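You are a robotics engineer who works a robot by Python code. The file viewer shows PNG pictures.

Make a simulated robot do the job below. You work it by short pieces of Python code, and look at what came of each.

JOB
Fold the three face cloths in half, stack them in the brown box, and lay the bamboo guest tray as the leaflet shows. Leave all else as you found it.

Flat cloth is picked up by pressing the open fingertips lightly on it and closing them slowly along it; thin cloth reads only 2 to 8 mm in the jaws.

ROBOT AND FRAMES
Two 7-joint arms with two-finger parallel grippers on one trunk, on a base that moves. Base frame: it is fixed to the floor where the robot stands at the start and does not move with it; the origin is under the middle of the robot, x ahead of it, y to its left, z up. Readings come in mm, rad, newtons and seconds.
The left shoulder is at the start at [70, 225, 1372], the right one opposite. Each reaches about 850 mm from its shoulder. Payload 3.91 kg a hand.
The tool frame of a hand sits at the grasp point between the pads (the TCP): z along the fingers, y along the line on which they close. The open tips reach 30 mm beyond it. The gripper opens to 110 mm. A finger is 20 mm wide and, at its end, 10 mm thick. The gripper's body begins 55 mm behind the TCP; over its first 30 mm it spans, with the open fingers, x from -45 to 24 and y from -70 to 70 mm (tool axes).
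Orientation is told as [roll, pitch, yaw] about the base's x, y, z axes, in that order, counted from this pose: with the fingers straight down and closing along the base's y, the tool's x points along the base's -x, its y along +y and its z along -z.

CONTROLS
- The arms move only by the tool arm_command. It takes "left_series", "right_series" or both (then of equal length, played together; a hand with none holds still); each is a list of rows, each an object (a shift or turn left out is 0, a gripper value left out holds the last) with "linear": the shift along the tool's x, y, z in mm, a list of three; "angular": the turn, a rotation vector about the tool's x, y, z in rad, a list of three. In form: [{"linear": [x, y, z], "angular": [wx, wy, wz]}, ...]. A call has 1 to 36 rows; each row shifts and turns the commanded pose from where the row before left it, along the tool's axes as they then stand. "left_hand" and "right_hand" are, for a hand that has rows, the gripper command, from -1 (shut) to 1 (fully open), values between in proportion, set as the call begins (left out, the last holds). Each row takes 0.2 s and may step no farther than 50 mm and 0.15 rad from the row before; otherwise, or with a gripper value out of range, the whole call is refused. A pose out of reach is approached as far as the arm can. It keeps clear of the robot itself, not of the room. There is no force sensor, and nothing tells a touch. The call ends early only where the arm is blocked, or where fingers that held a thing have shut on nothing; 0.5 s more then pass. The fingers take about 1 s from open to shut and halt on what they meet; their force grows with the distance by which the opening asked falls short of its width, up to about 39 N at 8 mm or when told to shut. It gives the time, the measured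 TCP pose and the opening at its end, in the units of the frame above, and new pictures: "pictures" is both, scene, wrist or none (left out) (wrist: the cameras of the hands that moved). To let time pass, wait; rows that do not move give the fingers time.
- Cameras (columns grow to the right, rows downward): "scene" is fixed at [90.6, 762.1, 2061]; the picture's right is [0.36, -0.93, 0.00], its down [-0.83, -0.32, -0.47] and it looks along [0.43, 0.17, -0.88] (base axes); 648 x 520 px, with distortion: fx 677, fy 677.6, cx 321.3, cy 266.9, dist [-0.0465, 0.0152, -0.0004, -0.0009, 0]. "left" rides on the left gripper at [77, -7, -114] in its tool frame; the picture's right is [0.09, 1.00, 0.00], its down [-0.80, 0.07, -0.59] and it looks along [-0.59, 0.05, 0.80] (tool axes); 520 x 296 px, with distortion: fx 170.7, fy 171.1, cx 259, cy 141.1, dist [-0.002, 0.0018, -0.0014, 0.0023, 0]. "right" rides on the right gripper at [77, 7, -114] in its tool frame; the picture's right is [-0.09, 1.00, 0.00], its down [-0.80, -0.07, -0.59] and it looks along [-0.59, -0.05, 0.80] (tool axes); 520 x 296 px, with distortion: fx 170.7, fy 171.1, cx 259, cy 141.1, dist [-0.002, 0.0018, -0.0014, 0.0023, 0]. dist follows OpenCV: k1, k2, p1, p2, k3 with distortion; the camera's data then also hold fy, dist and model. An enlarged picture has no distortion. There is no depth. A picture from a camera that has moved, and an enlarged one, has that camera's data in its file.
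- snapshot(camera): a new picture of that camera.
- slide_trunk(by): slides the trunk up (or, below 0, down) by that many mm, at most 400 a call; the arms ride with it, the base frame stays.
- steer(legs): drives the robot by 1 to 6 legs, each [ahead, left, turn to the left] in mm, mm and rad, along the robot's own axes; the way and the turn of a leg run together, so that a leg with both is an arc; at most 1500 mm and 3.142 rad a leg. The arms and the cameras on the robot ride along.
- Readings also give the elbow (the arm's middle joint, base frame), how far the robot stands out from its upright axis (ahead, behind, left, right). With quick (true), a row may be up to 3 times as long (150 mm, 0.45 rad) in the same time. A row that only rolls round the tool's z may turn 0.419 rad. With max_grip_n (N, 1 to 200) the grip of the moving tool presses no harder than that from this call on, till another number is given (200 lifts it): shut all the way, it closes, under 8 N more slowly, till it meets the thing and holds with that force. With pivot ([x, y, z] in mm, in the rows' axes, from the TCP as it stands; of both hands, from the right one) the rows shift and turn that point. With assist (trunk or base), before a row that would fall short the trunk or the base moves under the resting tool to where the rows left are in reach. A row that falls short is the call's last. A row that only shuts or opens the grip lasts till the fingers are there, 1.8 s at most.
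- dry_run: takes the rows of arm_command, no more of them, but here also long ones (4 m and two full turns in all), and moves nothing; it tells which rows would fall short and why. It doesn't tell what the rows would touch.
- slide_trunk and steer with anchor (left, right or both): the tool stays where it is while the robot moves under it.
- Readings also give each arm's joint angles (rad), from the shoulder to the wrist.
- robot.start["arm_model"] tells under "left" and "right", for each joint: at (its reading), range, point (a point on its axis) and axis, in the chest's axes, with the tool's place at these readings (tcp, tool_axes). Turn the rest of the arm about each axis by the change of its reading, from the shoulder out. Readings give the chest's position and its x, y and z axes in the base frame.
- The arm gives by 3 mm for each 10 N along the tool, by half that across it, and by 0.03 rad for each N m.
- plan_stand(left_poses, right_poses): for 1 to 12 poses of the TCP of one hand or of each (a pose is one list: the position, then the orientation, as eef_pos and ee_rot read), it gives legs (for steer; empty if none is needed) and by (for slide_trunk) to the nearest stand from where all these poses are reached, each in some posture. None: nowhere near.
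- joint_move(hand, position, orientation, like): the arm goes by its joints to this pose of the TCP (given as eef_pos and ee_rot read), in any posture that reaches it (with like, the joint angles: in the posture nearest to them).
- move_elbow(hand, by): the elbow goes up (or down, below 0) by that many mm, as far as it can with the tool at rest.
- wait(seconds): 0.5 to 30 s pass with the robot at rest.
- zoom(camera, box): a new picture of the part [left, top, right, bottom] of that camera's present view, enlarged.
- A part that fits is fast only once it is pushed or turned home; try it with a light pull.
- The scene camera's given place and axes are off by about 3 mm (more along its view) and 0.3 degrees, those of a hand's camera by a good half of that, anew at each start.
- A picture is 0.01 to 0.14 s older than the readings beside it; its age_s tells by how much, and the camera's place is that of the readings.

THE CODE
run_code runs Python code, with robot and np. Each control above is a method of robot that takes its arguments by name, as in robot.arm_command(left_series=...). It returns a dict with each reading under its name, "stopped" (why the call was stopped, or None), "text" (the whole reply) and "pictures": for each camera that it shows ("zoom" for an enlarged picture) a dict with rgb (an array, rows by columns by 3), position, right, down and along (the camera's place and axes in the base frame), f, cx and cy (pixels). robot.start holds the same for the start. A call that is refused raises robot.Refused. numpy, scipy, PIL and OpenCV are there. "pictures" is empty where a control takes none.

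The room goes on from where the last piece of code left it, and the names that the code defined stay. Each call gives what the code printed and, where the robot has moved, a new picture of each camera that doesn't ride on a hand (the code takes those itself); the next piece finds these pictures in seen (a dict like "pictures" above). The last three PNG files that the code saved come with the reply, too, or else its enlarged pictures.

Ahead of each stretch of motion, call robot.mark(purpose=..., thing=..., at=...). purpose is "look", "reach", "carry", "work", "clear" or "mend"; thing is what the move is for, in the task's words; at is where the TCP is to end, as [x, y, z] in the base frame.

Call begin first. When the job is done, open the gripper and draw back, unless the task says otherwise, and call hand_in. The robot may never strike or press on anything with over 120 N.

Request:
begin()

```text
The code runs in /workdir/runs/start0.
clock: 0.0
left_eef_pos: [226.6, 695.0, 1141.5]
left_ee_rot: [-0.002, 0.002, 0.002]
left_width: 110.0
left_joint angles: [0.466, 2.077, -1.002, 1.45, -1.147, 0.499, 1.206]
left_elbow: [21.0, 496.0, 1493.0]
right_eef_pos: [373.2, 43.1, 999.0]
right_ee_rot: [0.0, 0.0, 0.0]
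right_width: 110.0
right_joint angles: [0.099, -0.082, -0.723, 1.817, 0.016, -1.944, 0.712]
right_elbow: [115.0, -187.0, 1077.0]
trunk travel left (down, up): [-867.0, 73.0]
robot x, y, heading: [1.5, -0.2, 0.002]
stands out: [430.0, 260.0, 760.0, 280.0]
chest position: [2.8, 4.1, 1371.3]
chest axes: [[1.0, 0.0, -0.0021], [0.0, 1.0, -0.003], [0.0021, 0.003, 1.0]]
at 0 s; pictures: scene
```

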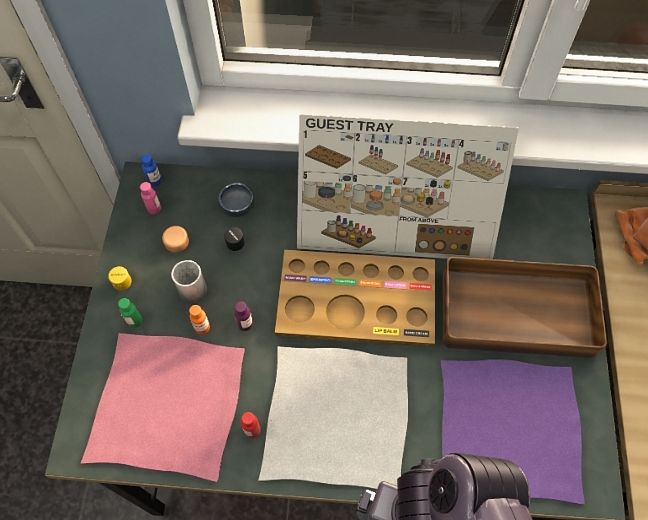

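```python
import os, pprint
from PIL import Image
print({k:(v if k not in('pictures','text') else None) for k,v in robot.start.items()})
def save(p,name,scale=1):
    im=Image.fromarray(p['rgb'].astype(np.uint8))
    if scale!=1: im=im.resize((int(im.width*scale),int(im.height*scale)),Image.LANCZOS)
    im.save(name)
z=robot.zoom(camera='scene',box=[290,108,524,265])
print(z['pictures'].keys(), {k:v for k,v in z['pictures']['zoom'].items() if k!='rgb'}, z['pictures']['zoom']['rgb'].shape)
save(z['pictures']['zoom'],'z1.png')
z=robot.zoom(camera='scene',box=[265,240,445,355])
save(z['pictures']['zoom'],'z2.png')
z=robot.zoom(camera='scene',box=[90,140,290,345])
save(z['pictures']['zoom'],'z3.png')
```

```text
{'stopped': None, 'text': None, 'clock': 0.0, 'left_eef_pos': [226.6, 695.0, 1141.5], 'left_ee_rot': [-0.002, 0.002, 0.002], 'left_width': 110.0, 'left_joint angles': [0.466, 2.077, -1.002, 1.45, -1.147, 0.499, 1.206], 'left_elbow': [21.0, 496.0, 1493.0], 'right_eef_pos': [373.2, 43.1, 999.0], 'right_ee_rot': [0.0, 0.0, 0.0], 'right_width': 110.0, 'right_joint angles': [0.099, -0.082, -0.723, 1.817, 0.016, -1.944, 0.712], 'right_elbow': [115.0, -187.0, 1077.0], 'trunk travel left (down, up)': [-867.0, 73.0], 'robot x, y, heading': [1.5, -0.2, 0.002], 'stands out': [430.0, 260.0, 760.0, 280.0], 'chest position': [2.8, 4.1, 1371.3], 'chest axes': [[1.0, 0.0, -0.0021], [0.0, 1.0, -0.003], [0.0021, 0.003, 1.0]], 'pictures': None, 'arm_model': {'left': {'at': [0.46635, 2.07694, -1.00182, 1.44967, -1.14598, 0.49899, 1.20585], 'range': [[-1.15192, 2.96706], [-0.40143, 2.56563], [-2.56563, 2.56563], [0.03491, 2.51327], [-1.46608, 1.46608], [-2.00713, 2.00713], [-3.00197, 3.00197]], 'point': [[67.2, 150.9, 0.8], [67.2, 220.9, 1.0], [47.5, 299.5, 40.2], [17.8, 491.1, 123.3],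 [234.1, 653.4, 31.1], [221.4, 687.3, -34.7], [221.5, 687.5, -89.7]], 'axis': [[0.0, -1.0, -0.003], [0.8922, -0.0013, 0.4515], [0.2189, -0.8733, -0.4352], [-0.5389, 0.2636, -0.8001], [0.3155, -0.8175, -0.4818], [-0.9337, -0.3579, -0.0042], [-0.0026, -0.005, 1.0]], 'slides': [False, False, False, False, False, False, False], 'tcp': [221.9, 688.2, -224.6], 'tool_axes': [[-1.0, -0.0012, -0.0026], [-0.0012, 1.0, 0.0049], [0.0026, 0.005, -1.0]]}, 'right': {'at': [0.10018, -0.08186, -0.72309, 1.81706, 0.01606, -1.94377, 0.71157], 'range': [[-1.15192, 2.96706], [-0.40143, 2.56563], [-2.56563, 2.56563], [0.03491, 2.51327], [-1.46608, 1.46608], [-2.00713, 2.00713], [-3.00197, 3.00197]], 'point': [[67.2, -159.1, -0.1], [67.2, -229.1, -0.3], [76.3, -221.4, -89.6], [112.5, -190.4, -295.1], [315.7, -9.3, -208.2], [368.4, 36.2, -180.4], [368.6, 36.5, -235.4]], 'axis': [[0.0, -1.0, -0.003], [-0.9948, 0.0003, -0.1021], [0.1018, 0.0848, -0.9912], [0.6645, -0.7473, 0.0043], [0.2791, 0.2429, -0.929], [0.6533, -0.7571, -0.0017], [0.0035, 0.0052, -1.0]], 'slides': [False, False, False, False, False, False, False], 'tcp': [369.1, 37.2, -370.4], 'tool_axes': [[-1.0, -0.0004, -0.0035], [-0.0004, 1.0, 0.0052], [0.0035, 0.0052, -1.0]]}}}
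dict_keys(['zoom']) {'position': array([  90.6,  762.1, 2061. ]), 'right': array([ 0.3607, -0.9327,  0.    ]), 'down': array([-0.8253, -0.3192, -0.4658]), 'along': array([ 0.4344,  0.168 , -0.8849]), 'f': 1862.6, 'cx': 86.0, 'cy': 482.1, 'age_s': 0.077} (520, 648, 3)
at 0 s; pictures: z1.png, z2.png, z3.png
```

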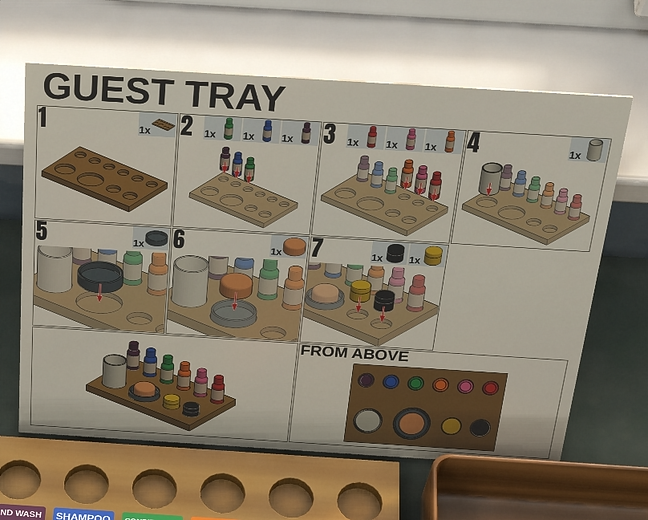

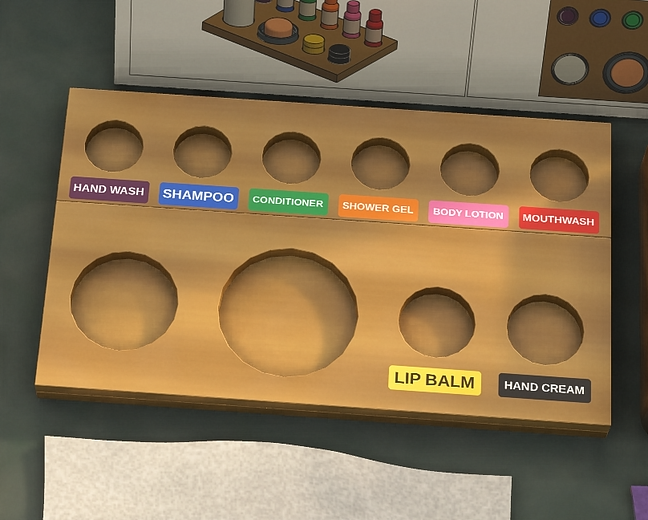

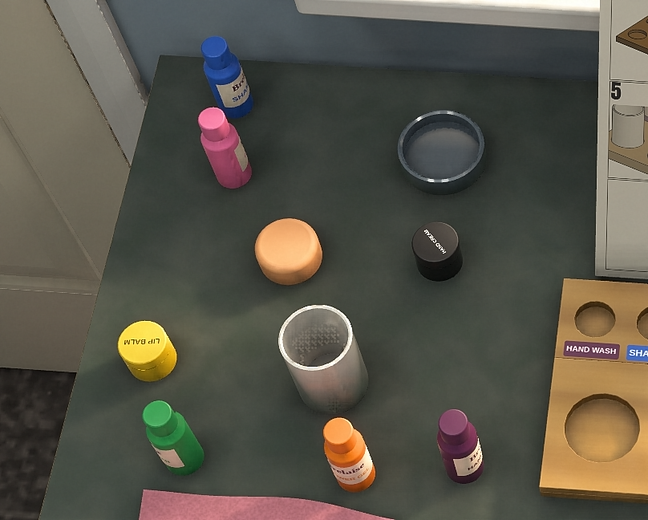

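```python
z=robot.zoom(camera='scene',box=[298,125,410,215])
save(z['pictures']['zoom'],'z1.png',1.5)
z=robot.zoom(camera='scene',box=[400,125,512,215])
save(z['pictures']['zoom'],'z2.png',1.5)
z=robot.zoom(camera='scene',box=[298,175,410,262])
save(z['pictures']['zoom'],'z3.png',1.5)
```

```text
at 0 s; pictures: z1.png, z2.png, z3.png
```

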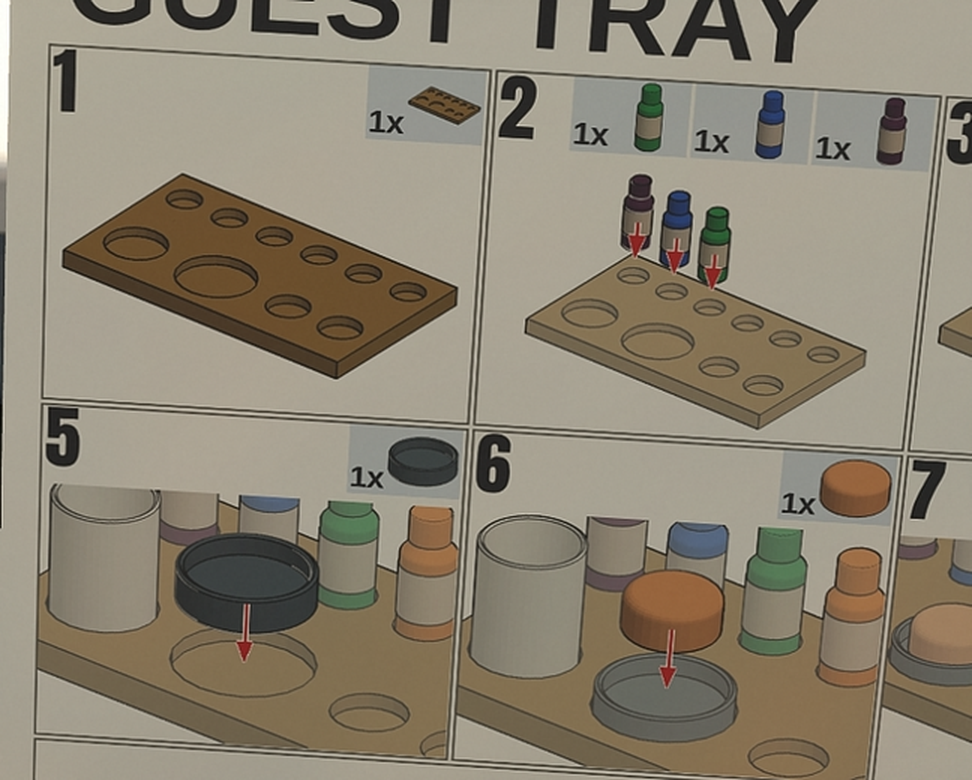

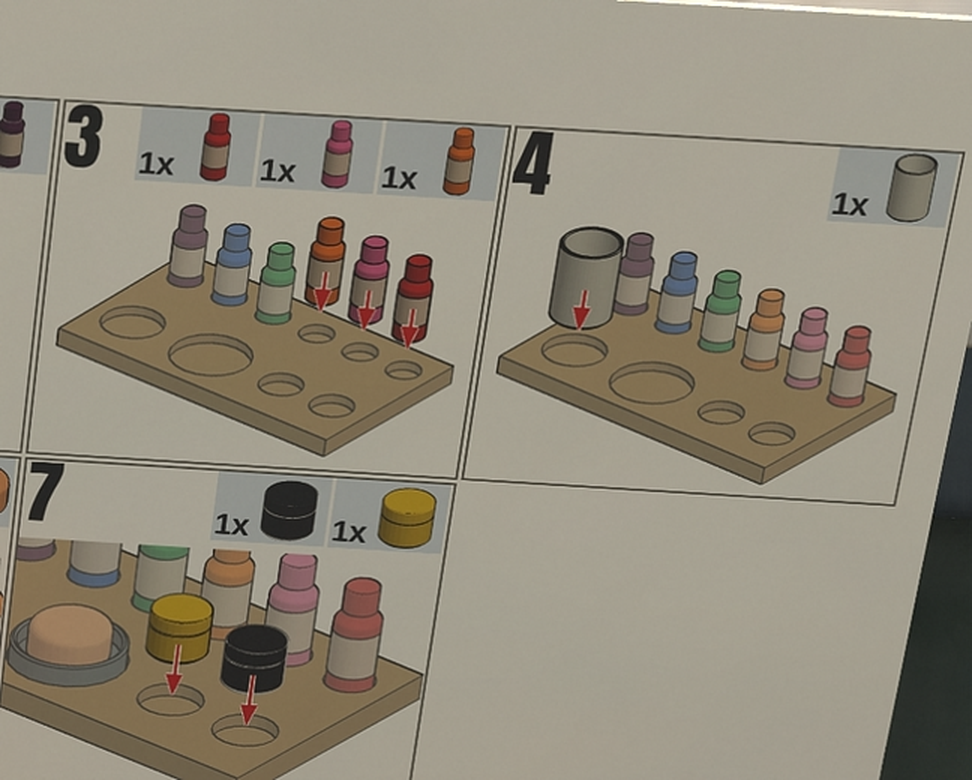

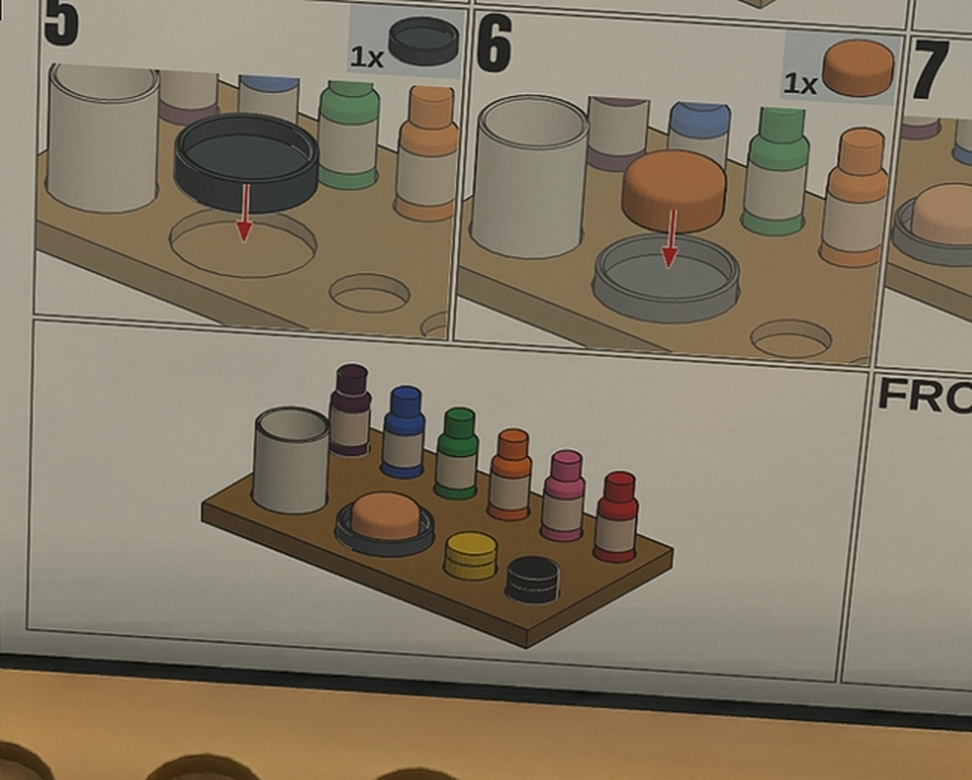

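```python
S0=robot.snapshot(camera='scene')['pictures']['scene']
L0=robot.snapshot(camera='left')['pictures']['left']
R0=robot.snapshot(camera='right')['pictures']['right']
save(S0,'s0.png',2);save(L0,'l0.png',2);save(R0,'r0.png',2)
for p in (S0,L0,R0): print({k:v for k,v in p.items() if k!='rgb'})
```

```text
{'position': array([  90.6,  762.1, 2061. ]), 'right': array([ 0.3607, -0.9327,  0.    ]), 'down': array([-0.8253, -0.3192, -0.4658]), 'along': array([ 0.4344,  0.168 , -0.8849]), 'f': 677.0, 'cx': 321.3, 'cy': 266.9, 'fy': 677.6, 'dist': array([-0.0465,  0.0152, -0.0004, -0.0009,  0.    ]), 'model': 'radial', 'age_s': 0.077}
{'position': array([ 150.1,  687.6, 1255.7]), 'right': array([-8.790e-02,  9.961e-01, -3.000e-04]), 'down': array([0.8025, 0.071 , 0.5924]), 'along': array([ 0.5901,  0.0517, -0.8057]), 'f': 170.7, 'cx': 259.0, 'cy': 141.1, 'fy': 171.1, 'dist': array([-0.002 ,  0.0018, -0.0014,  0.0023,  0.    ]), 'model': 'radial', 'age_s': 0.024}
{'position': array([ 297.1,   50.1, 1114.5]), 'right': array([ 8.910e-02,  9.961e-01, -4.000e-04]), 'down': array([ 0.8018, -0.0715,  0.5934]), 'along': array([ 0.5909, -0.0532, -0.8049]), 'f': 170.7, 'cx': 259.0, 'cy': 141.1, 'fy': 171.1, 'dist': array([-0.002 ,  0.0018, -0.0014,  0.0023,  0.    ]), 'model': 'radial', 'age_s': 0.031}
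at 0 s; pictures: s0.png, l0.png, r0.png
```

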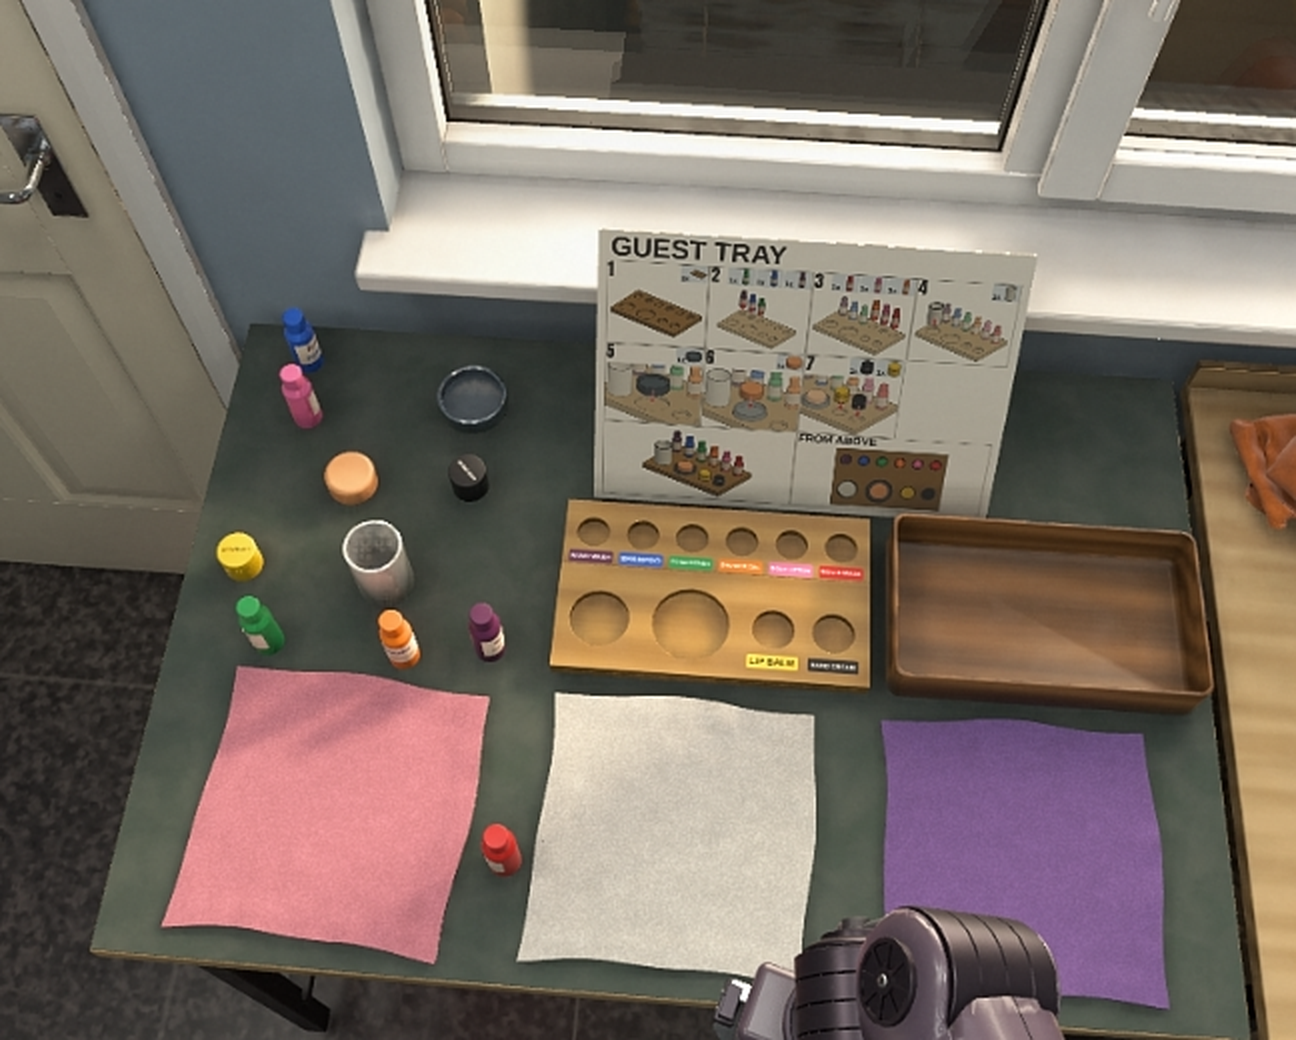

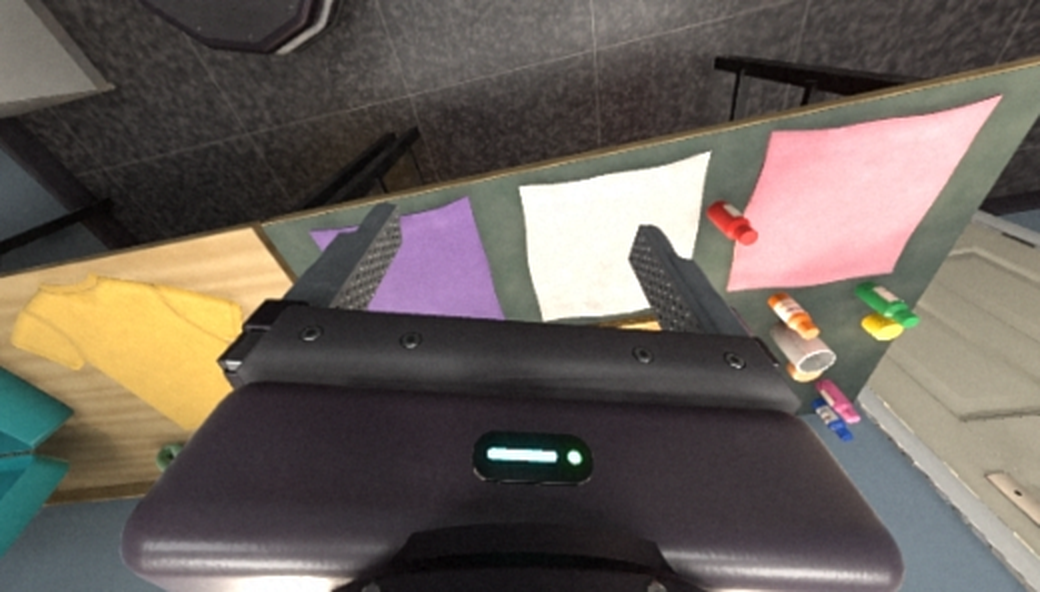

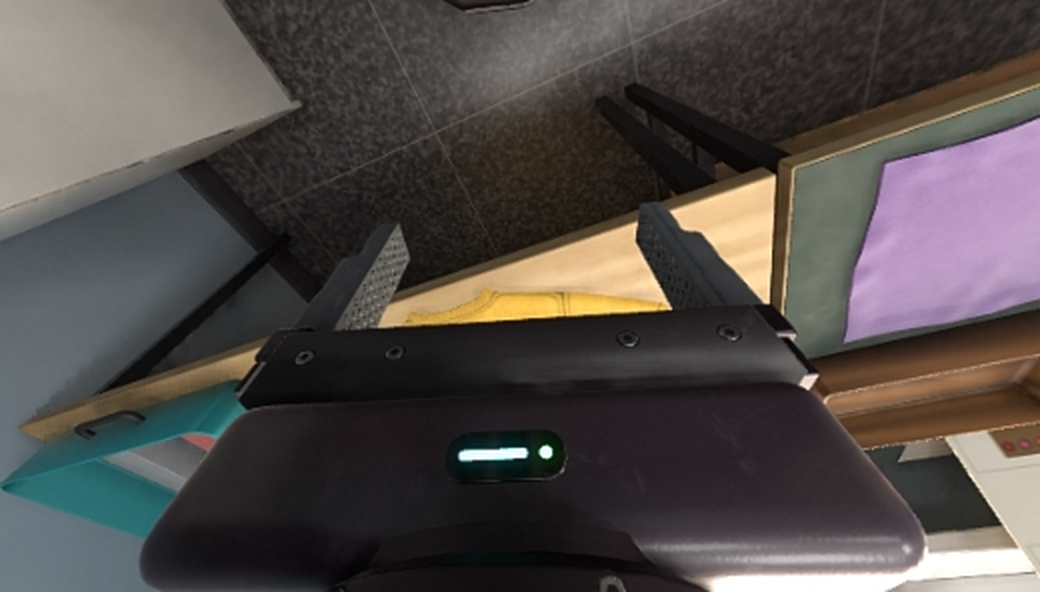

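```python
import cv2
from scipy.spatial.transform import Rotation as Rot
from scipy.optimize import least_squares
def Kof(p):
    return np.array([[p['f'],0,p['cx']],[0,p.get('fy',p['f']),p['cy']],[0,0,1.]])
def Rof(p):
    M=np.array([p['right'],p['down'],p['along']],float)
    U,_,V=np.linalg.svd(M); return U@V
def ray(p,uv):
    d=p.get('dist',None)
    n=cv2.undistortPoints(np.array(uv,float).reshape(1,1,2),Kof(p),None if d is None else np.array(d,float)).ravel()
    v=Rof(p).T@np.array([n[0],n[1],1.]); return np.array(p['position'],float),v/np.linalg.norm(v)
def onz(p,uv,z):
    o,v=ray(p,uv); return o+v*(z-o[2])/v[2]
def proj(p,X):
    X=np.atleast_2d(np.array(X,float)); c=(X-p['position'])@Rof(p).T
    d=p.get('dist',None)
    r,_=cv2.projectPoints(c.reshape(-1,1,3),np.zeros(3),np.zeros(3),Kof(p),np.zeros(5) if d is None else np.array(d,float))
    return r.reshape(-1,2)
def tri(obs):
    A=np.zeros((3,3));b=np.zeros(3);rs=[]
    for p,uv in obs:
        o,v=ray(p,uv);M=np.eye(3)-np.outer(v,v);A+=M;b+=M@o;rs.append((o,M))
    X=np.linalg.solve(A,b)
    return X,[round(float(np.linalg.norm(M@(X-o))),1) for o,M in rs]
h=lambda u,v:((u+.5)/2-.5,(v+.5)/2-.5)
pairs={'pinkFL':((163,926),(1001,96)),'pinkFR':((435,964),(772,131)),'pinkBR':((490,697),(727,290)),'pinkBL':((237,667),(892,273)),
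'whFL':((518,961),(711,152)),'whBL':((555,693),(661,308)),'puFR':((1168,1007),(310,231))}
for k,(a,b) in pairs.items():
    print(k,tri([(S0,h(*a)),(L0,h(*b))]))
print('puFR',tri([(S0,h(1168,1007)),(R0,h(885,161))]))
print('puBR',tri([(S0,h(1143,734)),(R0,h(845,343))]))
```

```text
pinkFL (array([ 168.62477937, 1271.54850909,  787.11979219]), [2.7, 2.7])
pinkFR (array([ 229.9023668 , 1022.47725035,  782.61088318]), [3.6, 3.6])
pinkBR (array([ 489.57507527, 1085.5891797 ,  775.03415435]), [3.9, 3.9])
pinkBL (array([ 423.60320857, 1334.93016882,  785.18522376]), [2.4, 2.4])
whFL (array([260.06630726, 952.03387986, 787.73548124]), [3.0, 3.0])
whBL (array([ 542.47705829, 1014.48089781,  750.35477619]), [19.8, 19.8])
puFR (array([440.70652292, 374.874587  , 761.80081889]), [2.8, 2.8])
puFR (array([431.98927849, 384.73618135, 786.37454913]), [4.0, 4.0])
puBR (array([682.3649141 , 461.33836971, 788.18118503]), [3.3, 3.3])
at 0 s; pictures: none, as the robot has not moved
```

```python
ZT=785.
a=onz(S0,h(92,950),ZT);b=onz(S0,h(1245,1040),ZT);c=onz(S0,h(700,1003),ZT)
print(a,b,c, onz(S0,h(250,324),ZT), onz(S0,h(1172,378),ZT))
d=c-a;print(np.arctan2(d[0],-d[1]))
d=onz(S0,h(1172,378),ZT)-onz(S0,h(250,324),ZT);print(np.arctan2(d[0],-d[1]))
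d=onz(S0,h(250,324),ZT)-a;print(np.arctan2(d[1],d[0]))
```

```text
[ 127.89984419 1323.03499749  785.        ] [432.56633849 312.0099085  785.        ] [288.71809849 783.33252831 785.        ] [ 809.82752369 1531.12560631  785.        ] [1123.38870272  512.79455239  785.        ]
0.289598661954858
0.29870394119803517
0.2961753488833408
at 0 s; pictures: none, as the robot has not moved
```

```python
PSI=0.297
EU=np.array([np.cos(PSI),np.sin(PSI),0]);EV=np.array([-np.sin(PSI),np.cos(PSI),0]);EZ=np.array([0,0,1.])
def W(u,v=None,z=None):
    if v is None: u,v,z=u
    return u*EU+v*EV+z*EZ
def T(X):
    X=np.array(X,float); return np.stack([X@EU,X@EV,X@EZ],-1)
def ortho(p,z,u0,u1,v0,v1,s=1.0,grid=50,name=None):
    us=np.arange(u1,u0,-1/s);vs=np.arange(v1,v0,-1/s)
    U,V=np.meshgrid(us,vs,indexing='ij')
    X=U[...,None]*EU+V[...,None]*EV+z*EZ
    X=X.reshape(-1,3)
    c=(X-p['position'])@Rof(p).T
    x=c[:,0]/c[:,2];y=c[:,1]/c[:,2]
    d=p.get('dist',None)
    if d is not None:
        r2=x*x+y*y;k=1+d[0]*r2+d[1]*r2*r2+d[4]*r2**3
        x,y=x*k+2*d[2]*x*y+d[3]*(r2+2*x*x),y*k+d[2]*(r2+2*y*y)+2*d[3]*x*y
    mx=(x*p['f']+p['cx']);my=(y*p.get('fy',p['f'])+p['cy'])
    mx[c[:,2]<1]=-10
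    im=cv2.remap(p['rgb'].astype(np.uint8),mx.reshape(U.shape).astype(np.float32),my.reshape(U.shape).astype(np.float32),cv2.INTER_CUBIC)
    raw=im.copy()
    if grid:
        ov=im.copy()
        for u in range(int(np.ceil(u0/grid))*grid,int(u1)+1,grid):
            y=int(round((u1-u)*s));cv2.line(ov,(0,y),(im.shape[1],y),(0,255,255),1)
        for v in range(int(np.ceil(v0/grid))*grid,int(v1)+1,grid):
            x=int(round((v1-v)*s));cv2.line(ov,(x,0),(x,im.shape[0]),(0,255,255),1)
        im=cv2.addWeighted(ov,0.3,im,0.7,0)
        for u in range(int(np.ceil(u0/grid))*grid,int(u1)+1,grid):
            y=int(round((u1-u)*s));cv2.putText(im,str(u),(2,y-2),0,0.4,(255,255,0),1)
        for v in range(int(np.ceil(v0/grid))*grid,int(v1)+1,grid):
            x=int(round((v1-v)*s));cv2.putText(im,str(v),(x+2,12),0,0.4,(255,255,0),1)
    if name: Image.fromarray(im).save(name)
    return raw
_=ortho(S0,ZT,450,1280,100,1280,1.15,50,'o.png')
```

```text
at 0 s; pictures: o.png
```

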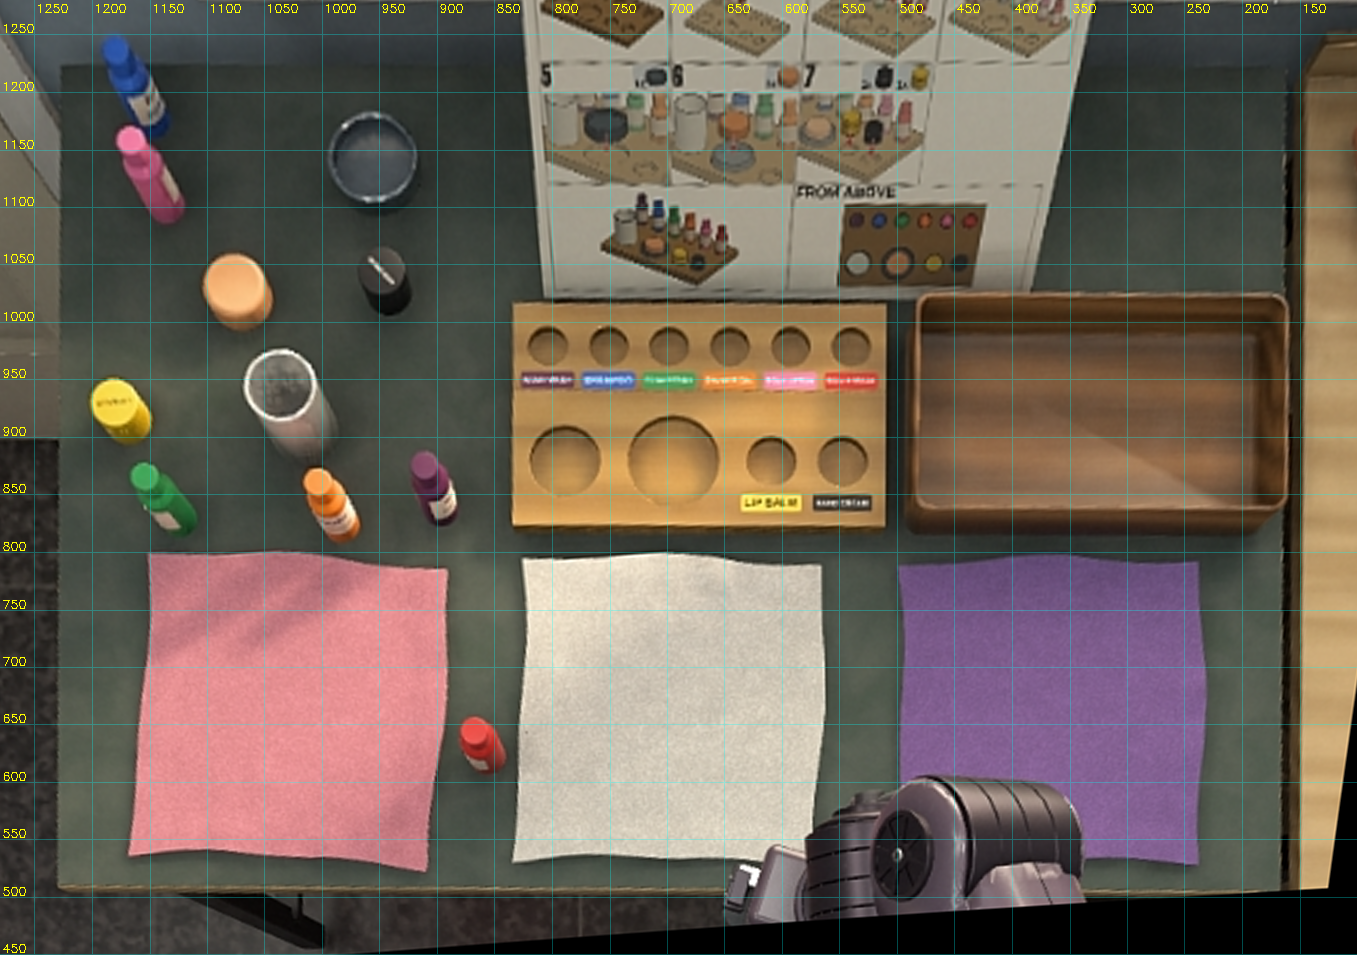

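```python
z=robot.zoom(camera='left',box=[40,0,280,137]); ZL1=z['pictures']['zoom']; save(ZL1,'z1.png',1.8)
z=robot.zoom(camera='left',box=[320,0,520,114]); ZL2=z['pictures']['zoom']; save(ZL2,'z2.png',1.8)
z=robot.zoom(camera='right',box=[200,0,440,137]); ZR1=z['pictures']['zoom']; save(ZR1,'z3.png',1.8)
print(ZL1['rgb'].shape)
for n,p,pts in [('L',L0,[(716,62),(415,130),(325,0),(325,28),(272,53),(200,48),(150,8)]),('R',R0,[(630,88),(600,102),(450,5),(490,10),(530,3)]),('S',S0,[(322,1028)])]:
    for q in pts:
        print(n,q,onz(p,h(*q),0).round(),T(onz(p,h(*q),0)).round(), onz(p,h(*q),250).round())
```

```text
(295, 520, 3)
L (716, 62) [ 176. 1300.    0.] [ 549. 1192.    0.] [ 171. 1178.  250.]
L (415, 130) [454. 356.   0.] [538. 207.   0.] [393. 422. 250.]
L (325, 0) [129. 131.   0.] [161.  87.   0.] [133. 242. 250.]
L (325, 28) [194. 115.   0.] [219.  53.   0.] [185. 229. 250.]
L (272, 53) [271. -63.   0.] [ 240. -139.    0.] [247.  87. 250.]
L (200, 48) [ 277. -278.    0.] [ 184. -347.    0.] [252. -85. 250.]
L (150, 8) [ 192. -377.    0.] [  73. -417.    0.] [ 184. -165.  250.]
R (630, 88) [459. 354.   0.] [542. 204.   0.] [422. 286. 250.]
R (600, 102) [487. 270.   0.] [544. 116.   0.] [444. 221. 250.]
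R (450, 5) [ 231. -120.    0.] [ 186. -183.    0.] [246. -82. 250.]
R (490, 10) [250. -20.   0.] [233. -93.   0.] [261.  -5. 250.]
R (530, 3) [246.  82.   0.] [259.   7.   0.] [257.  75. 250.]
S (322, 1028) [ 178. 1296.    0.] [ 550. 1187.    0.] [ 168. 1231.  250.]
at 0 s; pictures: z1.png, z2.png, z3.png
```

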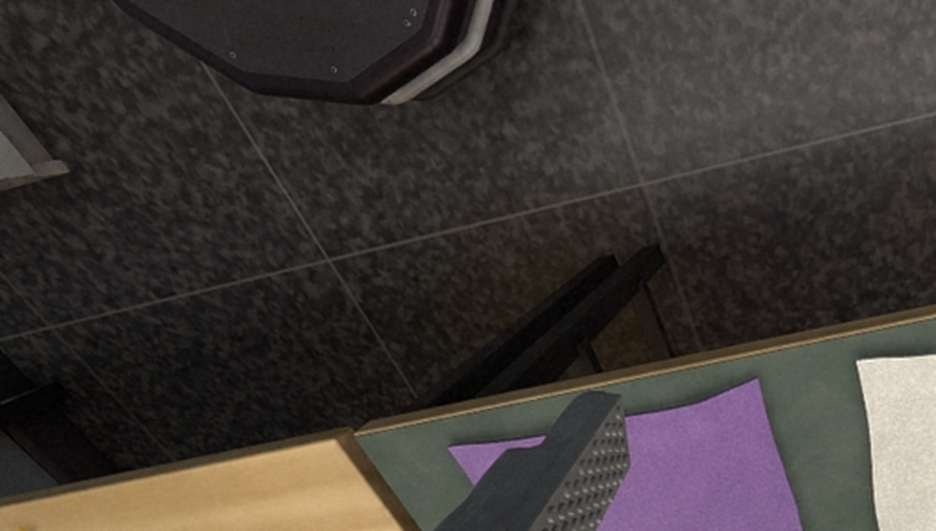

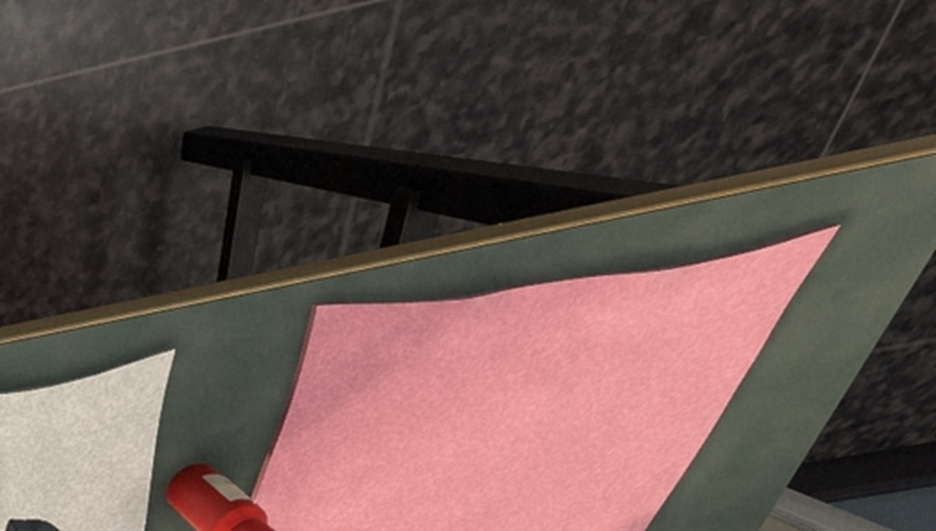

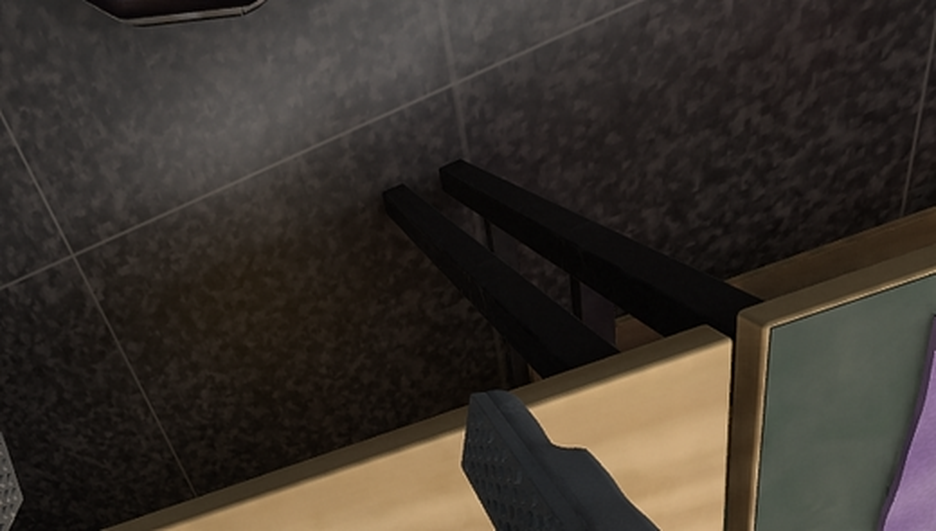

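```python
AM=robot.start['arm_model']
R0T=np.diag([-1.,1,-1])
def Rrpy(rpy): return Rot.from_euler('xyz',rpy).as_matrix()@R0T
def rpyR(R): return Rot.from_matrix(R@R0T).as_euler('xyz')
def fk(side,q,full=False):
    m=AM[side];R=np.eye(3);t=np.zeros(3);pts=[];axs=[]
    for i in range(7):
        a=np.array(m['axis'][i]);a=a/np.linalg.norm(a);p=np.array(m['point'][i])
        pts.append(R@p+t);axs.append(R@a)
        Ri=Rot.from_rotvec(a*(q[i]-m['at'][i])).as_matrix()
        t=R@(p-Ri@p)+t;R=R@Ri
    P=R@np.array(m['tcp'])+t;Rt=R@np.array(m['tool_axes']).T
    return (P,Rt,np.array(pts),np.array(axs)) if full else (P,Rt)
def ik(side,P,R,q0,w=0.02):
    lo=np.array([r[0] for r in AM[side]['range']])+0.03;hi=np.array([r[1] for r in AM[side]['range']])-0.03
    q0=np.clip(q0,lo+1e-3,hi-1e-3)
    def f(q):
        p,r=fk(side,q);return np.r_[(p-P)/10,Rot.from_matrix(r@R.T).as_rotvec()*30,w*(q-q0)]
    s=least_squares(f,q0,bounds=(lo,hi),xtol=1e-5,ftol=1e-6)
    p,r=fk(side,s.x);return s.x,np.linalg.norm(p-P),np.linalg.norm(Rot.from_matrix(r@R.T).as_rotvec())
for s in('left','right'):
    P,Rt,pts,axs=fk(s,np.zeros(7),True);print(s,P.round(),Rt.round(2),pts.round(),axs.round(2),sep='\n')
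def pose(u,v,z,yaw=0,roll=0,pitch=0): return list(W(u,v,z))+[roll,pitch,yaw+PSI]
for name,l,r in [('box',[pose(945,418,830,-np.pi/2),pose(660,448,815,-np.pi/2)],[pose(945,258,830,np.pi/2),pose(660,288,815,np.pi/2)]),
   ('blue',[pose(1175,1150,850,0)],None),('far',[pose(1050,780,850,0)],[pose(1050,600,850,0)]),('far2',[pose(1000,780,850,0)],[pose(1000,600,850,0)])]:
    try:
        o=robot.plan_stand(left_poses=l,**({'right_poses':r} if r else {}));print(name,o['text'])
    except Exception as e: print(name,e)
```

```text
left
[  69.  223. -849.]
[[-1. -0.  0.]
 [-0.  1.  0.]
 [-0.  0. -1.]]
[[  67.  151.    1.]
 [  67.  221.    1.]
 [  67.  221.  -89.]
 [  88.  222. -299.]
 [  69.  223. -584.]
 [  69.  223. -659.]
 [  69.  223. -714.]]
[[ 0. -1. -0.]
 [ 1.  0.  0.]
 [-0. -0.  1.]
 [ 0. -1. -0.]
 [ 1.  0.  0.]
 [ 0. -1. -0.]
 [-0. -0.  1.]]
right
[  69. -226. -850.]
[[-1.  0.  0.]
 [ 0.  1.  0.]
 [-0.  0. -1.]]
[[  67. -159.   -0.]
 [  67. -229.   -0.]
 [  67. -229.  -90.]
 [  88. -228. -300.]
 [  68. -227. -585.]
 [  69. -227. -660.]
 [  69. -227. -715.]]
[[ 0. -1. -0.]
 [-1. -0. -0.]
 [ 0.  0. -1.]
 [-0. -1. -0.]
 [-1.  0. -0.]
 [-0. -1. -0.]
 [ 0.  0. -1.]]
box legs: [[225.0, 825.0, 0.0], [0.0, 0.0, -0.262]]
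by: -300.0
blue legs: [[225.0, 900.0, 0.0], [0.0, 0.0, -0.262]]
by: -300.0
far legs: [[300.0, 675.0, 0.0], [0.0, 0.0, 0.524]]
by: -300.0
far2 legs: [[300.0, 675.0, 0.0], [0.0, 0.0, 0.262]]
by: -300.0
at 0 s; pictures: scene
```

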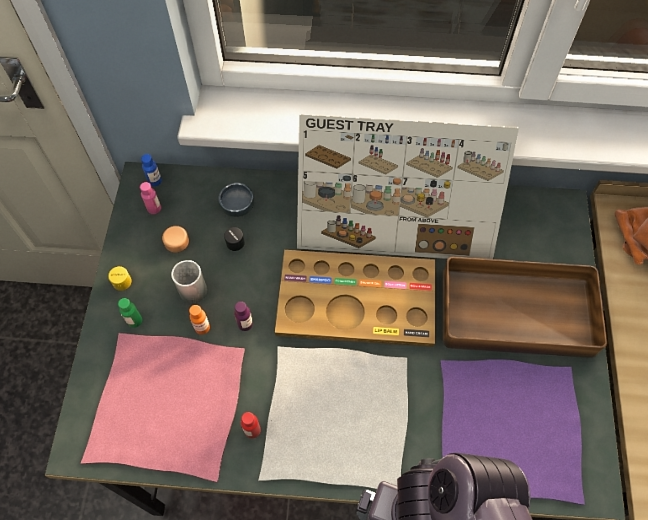

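```python
def ps(l=None,r=None):
    kw={}
    if l: kw['left_poses']=l
    if r: kw['right_poses']=r
    o=robot.plan_stand(**kw)
    lg=o.get('legs')
    if lg: return (T([lg[0][0],lg[0][1],0]).round()[:2], lg, o.get('by'))
    return o['text']
for u in (1050,1100,1130,1160,1200,1300):
    print(u,ps([pose(u,920,950,0)],[pose(u,480,950,0)]))
```

```text
1050 (array([484., 558.]), [[300.0, 675.0, 0.0], [0.0, 0.0, 0.262]], -200.0)
1100 (array([484., 558.]), [[300.0, 675.0, 0.0], [0.0, 0.0, 0.262]], -200.0)
1130 (array([484., 558.]), [[300.0, 675.0, 0.0], [0.0, 0.0, 0.262]], -200.0)
1160 (array([479., 795.]), [[225.0, 900.0, 0.0], [0.0, 0.0, 0.262]], -200.0)
1200 legs: None
by: None
1300 legs: None
by: None
at 0 s; pictures: scene
```

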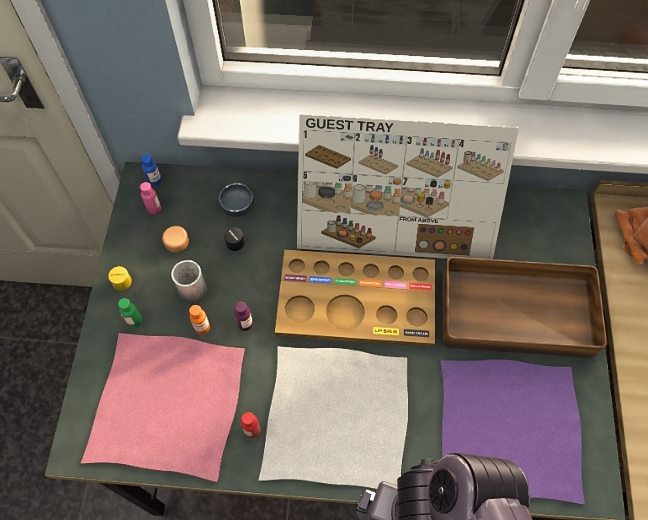

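```python
def zoom(cam,box): return robot.zoom(camera=cam,box=[float(b) for b in box])['pictures']['zoom']
# mosaic of sharp enlargements -> one big undistorted virtual picture
def mosaic(cam,x0,y0,x1,y1,ref,k=6):
    Wd,Hd=(648,520) if cam=='scene' else (520,296)
    bw,bh=Wd/k,Hd/k
    F=ref['f']*k
    tiles=[]
    xs=np.linspace(x0,max(x0,x1-bw),int(np.ceil(max(0,x1-x0-bw)/(bw*0.9)))+1);ys=np.linspace(y0,max(y0,y1-bh),int(np.ceil(max(0,y1-y0-bh)/(bh*0.9)))+1)
    big=np.zeros((int((y1-y0)*k),int((x1-x0)*k),3),np.uint8)
    cx=(ref['cx']-x0)*k;cy=(ref['cy']-y0)*k
    for y in ys:
        for x in xs:
            z=zoom(cam,[x,y,x+bw,y+bh]);s=F/z['f']
            M=np.array([[s,0,cx-s*z['cx']],[0,s,cy-s*z['cy']]])
            w=cv2.warpAffine(z['rgb'].astype(np.uint8),M,(big.shape[1],big.shape[0]),flags=cv2.INTER_LINEAR)
            m=cv2.warpAffine(np.ones(z['rgb'].shape[:2],np.float32),M,(big.shape[1],big.shape[0]))>0.999
            big[m]=w[m]
    return dict(rgb=big,position=z['position'],right=z['right'],down=z['down'],along=z['along'],f=F,cx=cx,cy=cy)
def crop(p,x0,y0,x1,y1,s=1):
    x0,y0,x1,y1=[int(a) for a in(max(0,x0),max(0,y0),x1,y1)]
    q=dict(p);im=p['rgb'][y0:y1,x0:x1].astype(np.uint8)
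    if s!=1: im=cv2.resize(im,None,fx=s,fy=s,interpolation=cv2.INTER_CUBIC)
    q['rgb']=im;q['f']=p['f']*s
    if 'fy' in p:q['fy']=p['fy']*s
    q['cx']=(p['cx']-x0+.5)*s-.5;q['cy']=(p['cy']-y0+.5)*s-.5
    return q
BIG=mosaic('scene',40,100,648,520,S0)
print(BIG['rgb'].shape)
C1=crop(BIG,350,250,1400,1450); save(C1,'c1.png')
C2=crop(BIG,1350,850,2450,1530); save(C2,'c2.png')
C3=crop(BIG,2350,850,3500,1600); save(C3,'c3.png')
```

```text
(2520, 3648, 3)
at 0 s; pictures: c1.png, c2.png, c3.png
```

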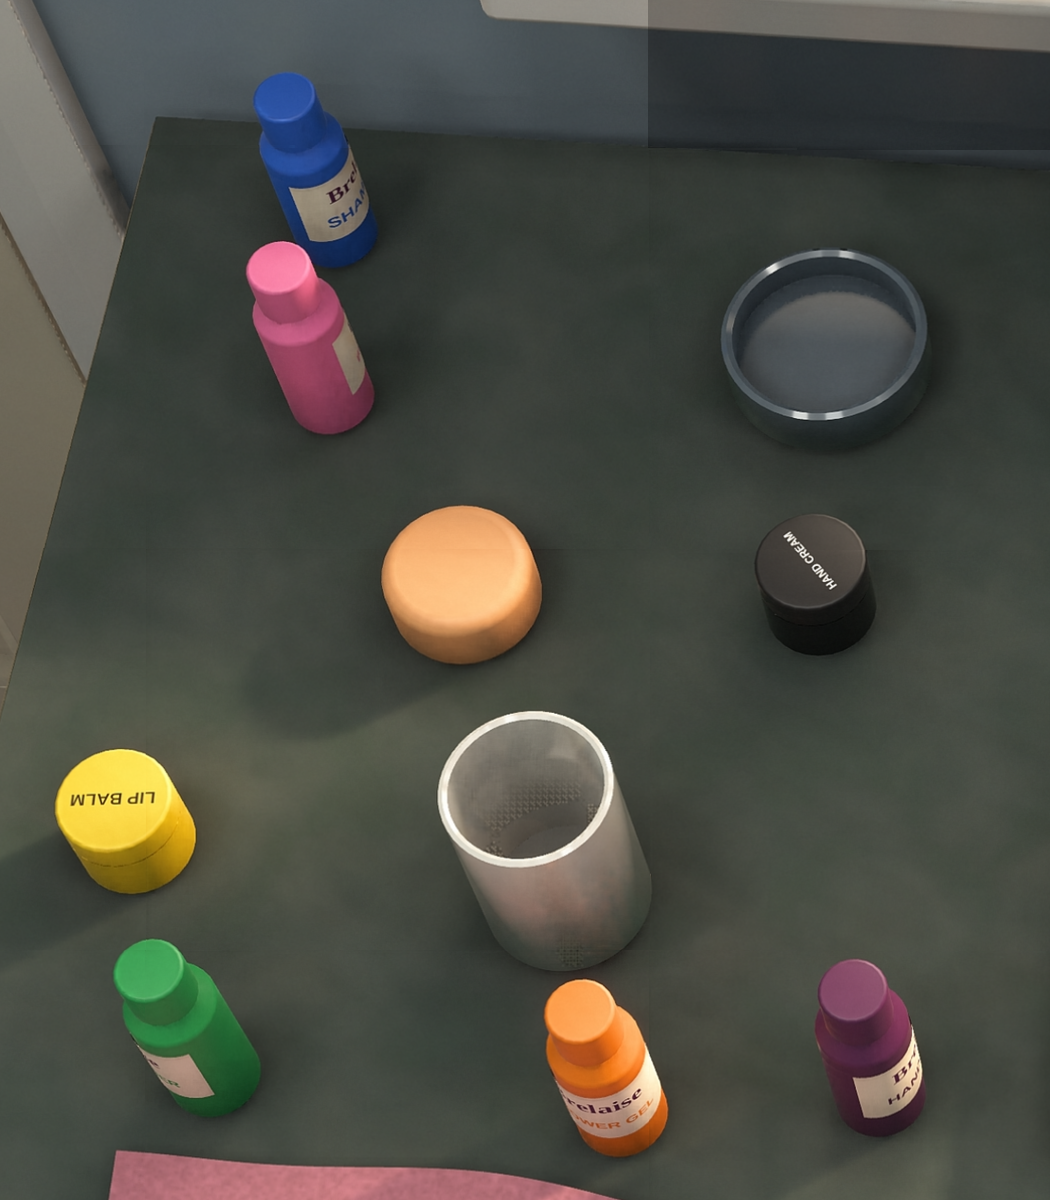

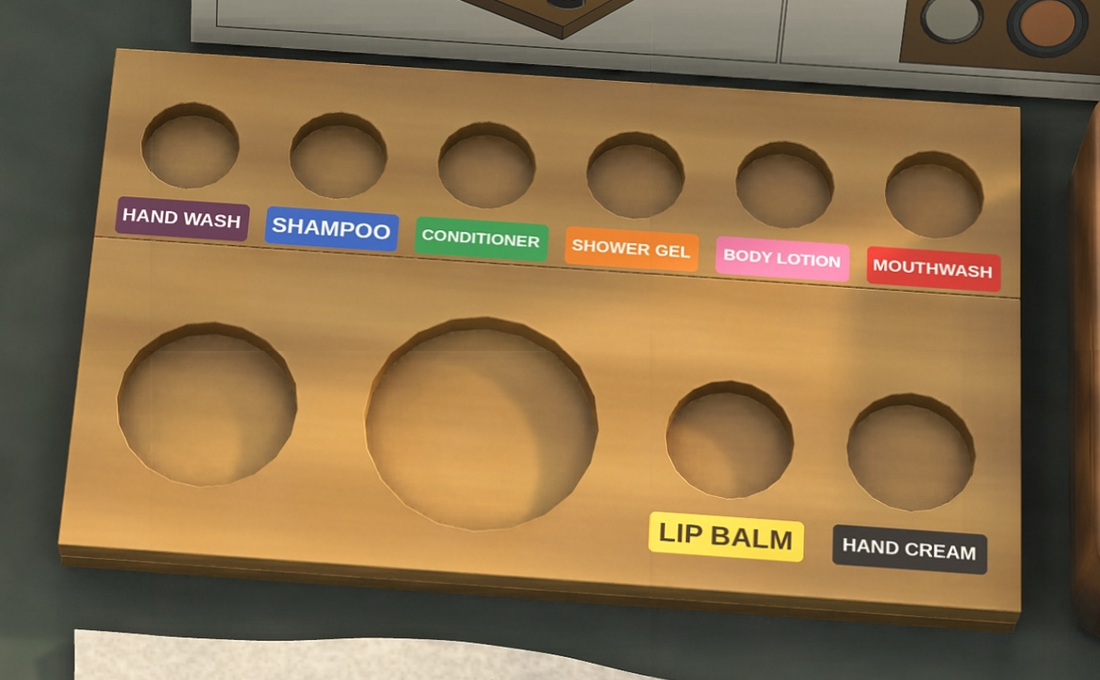

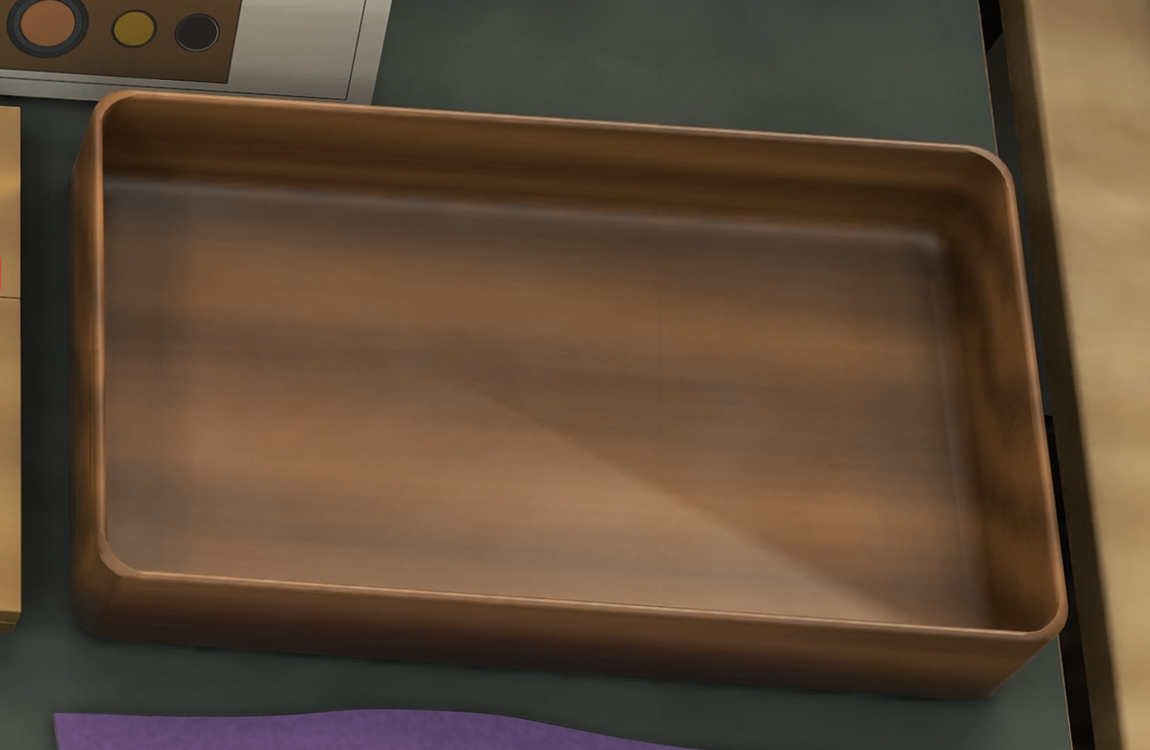

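```python
BL=mosaic('left',140,20,520,230,L0); BR=mosaic('right',370,40,520,240,R0)
print(BL['rgb'].shape,BR['rgb'].shape)
D1=crop(BL,1150,50,2280,1260); save(D1,'c1.png')
save(BR,'c2.png')
C4=crop(BIG,0,1350,3648,2520,0.5); save(C4,'c3.png')
```

```text
(1260, 2280, 3) (1200, 900, 3)
at 0 s; pictures: c1.png, c2.png, c3.png
```

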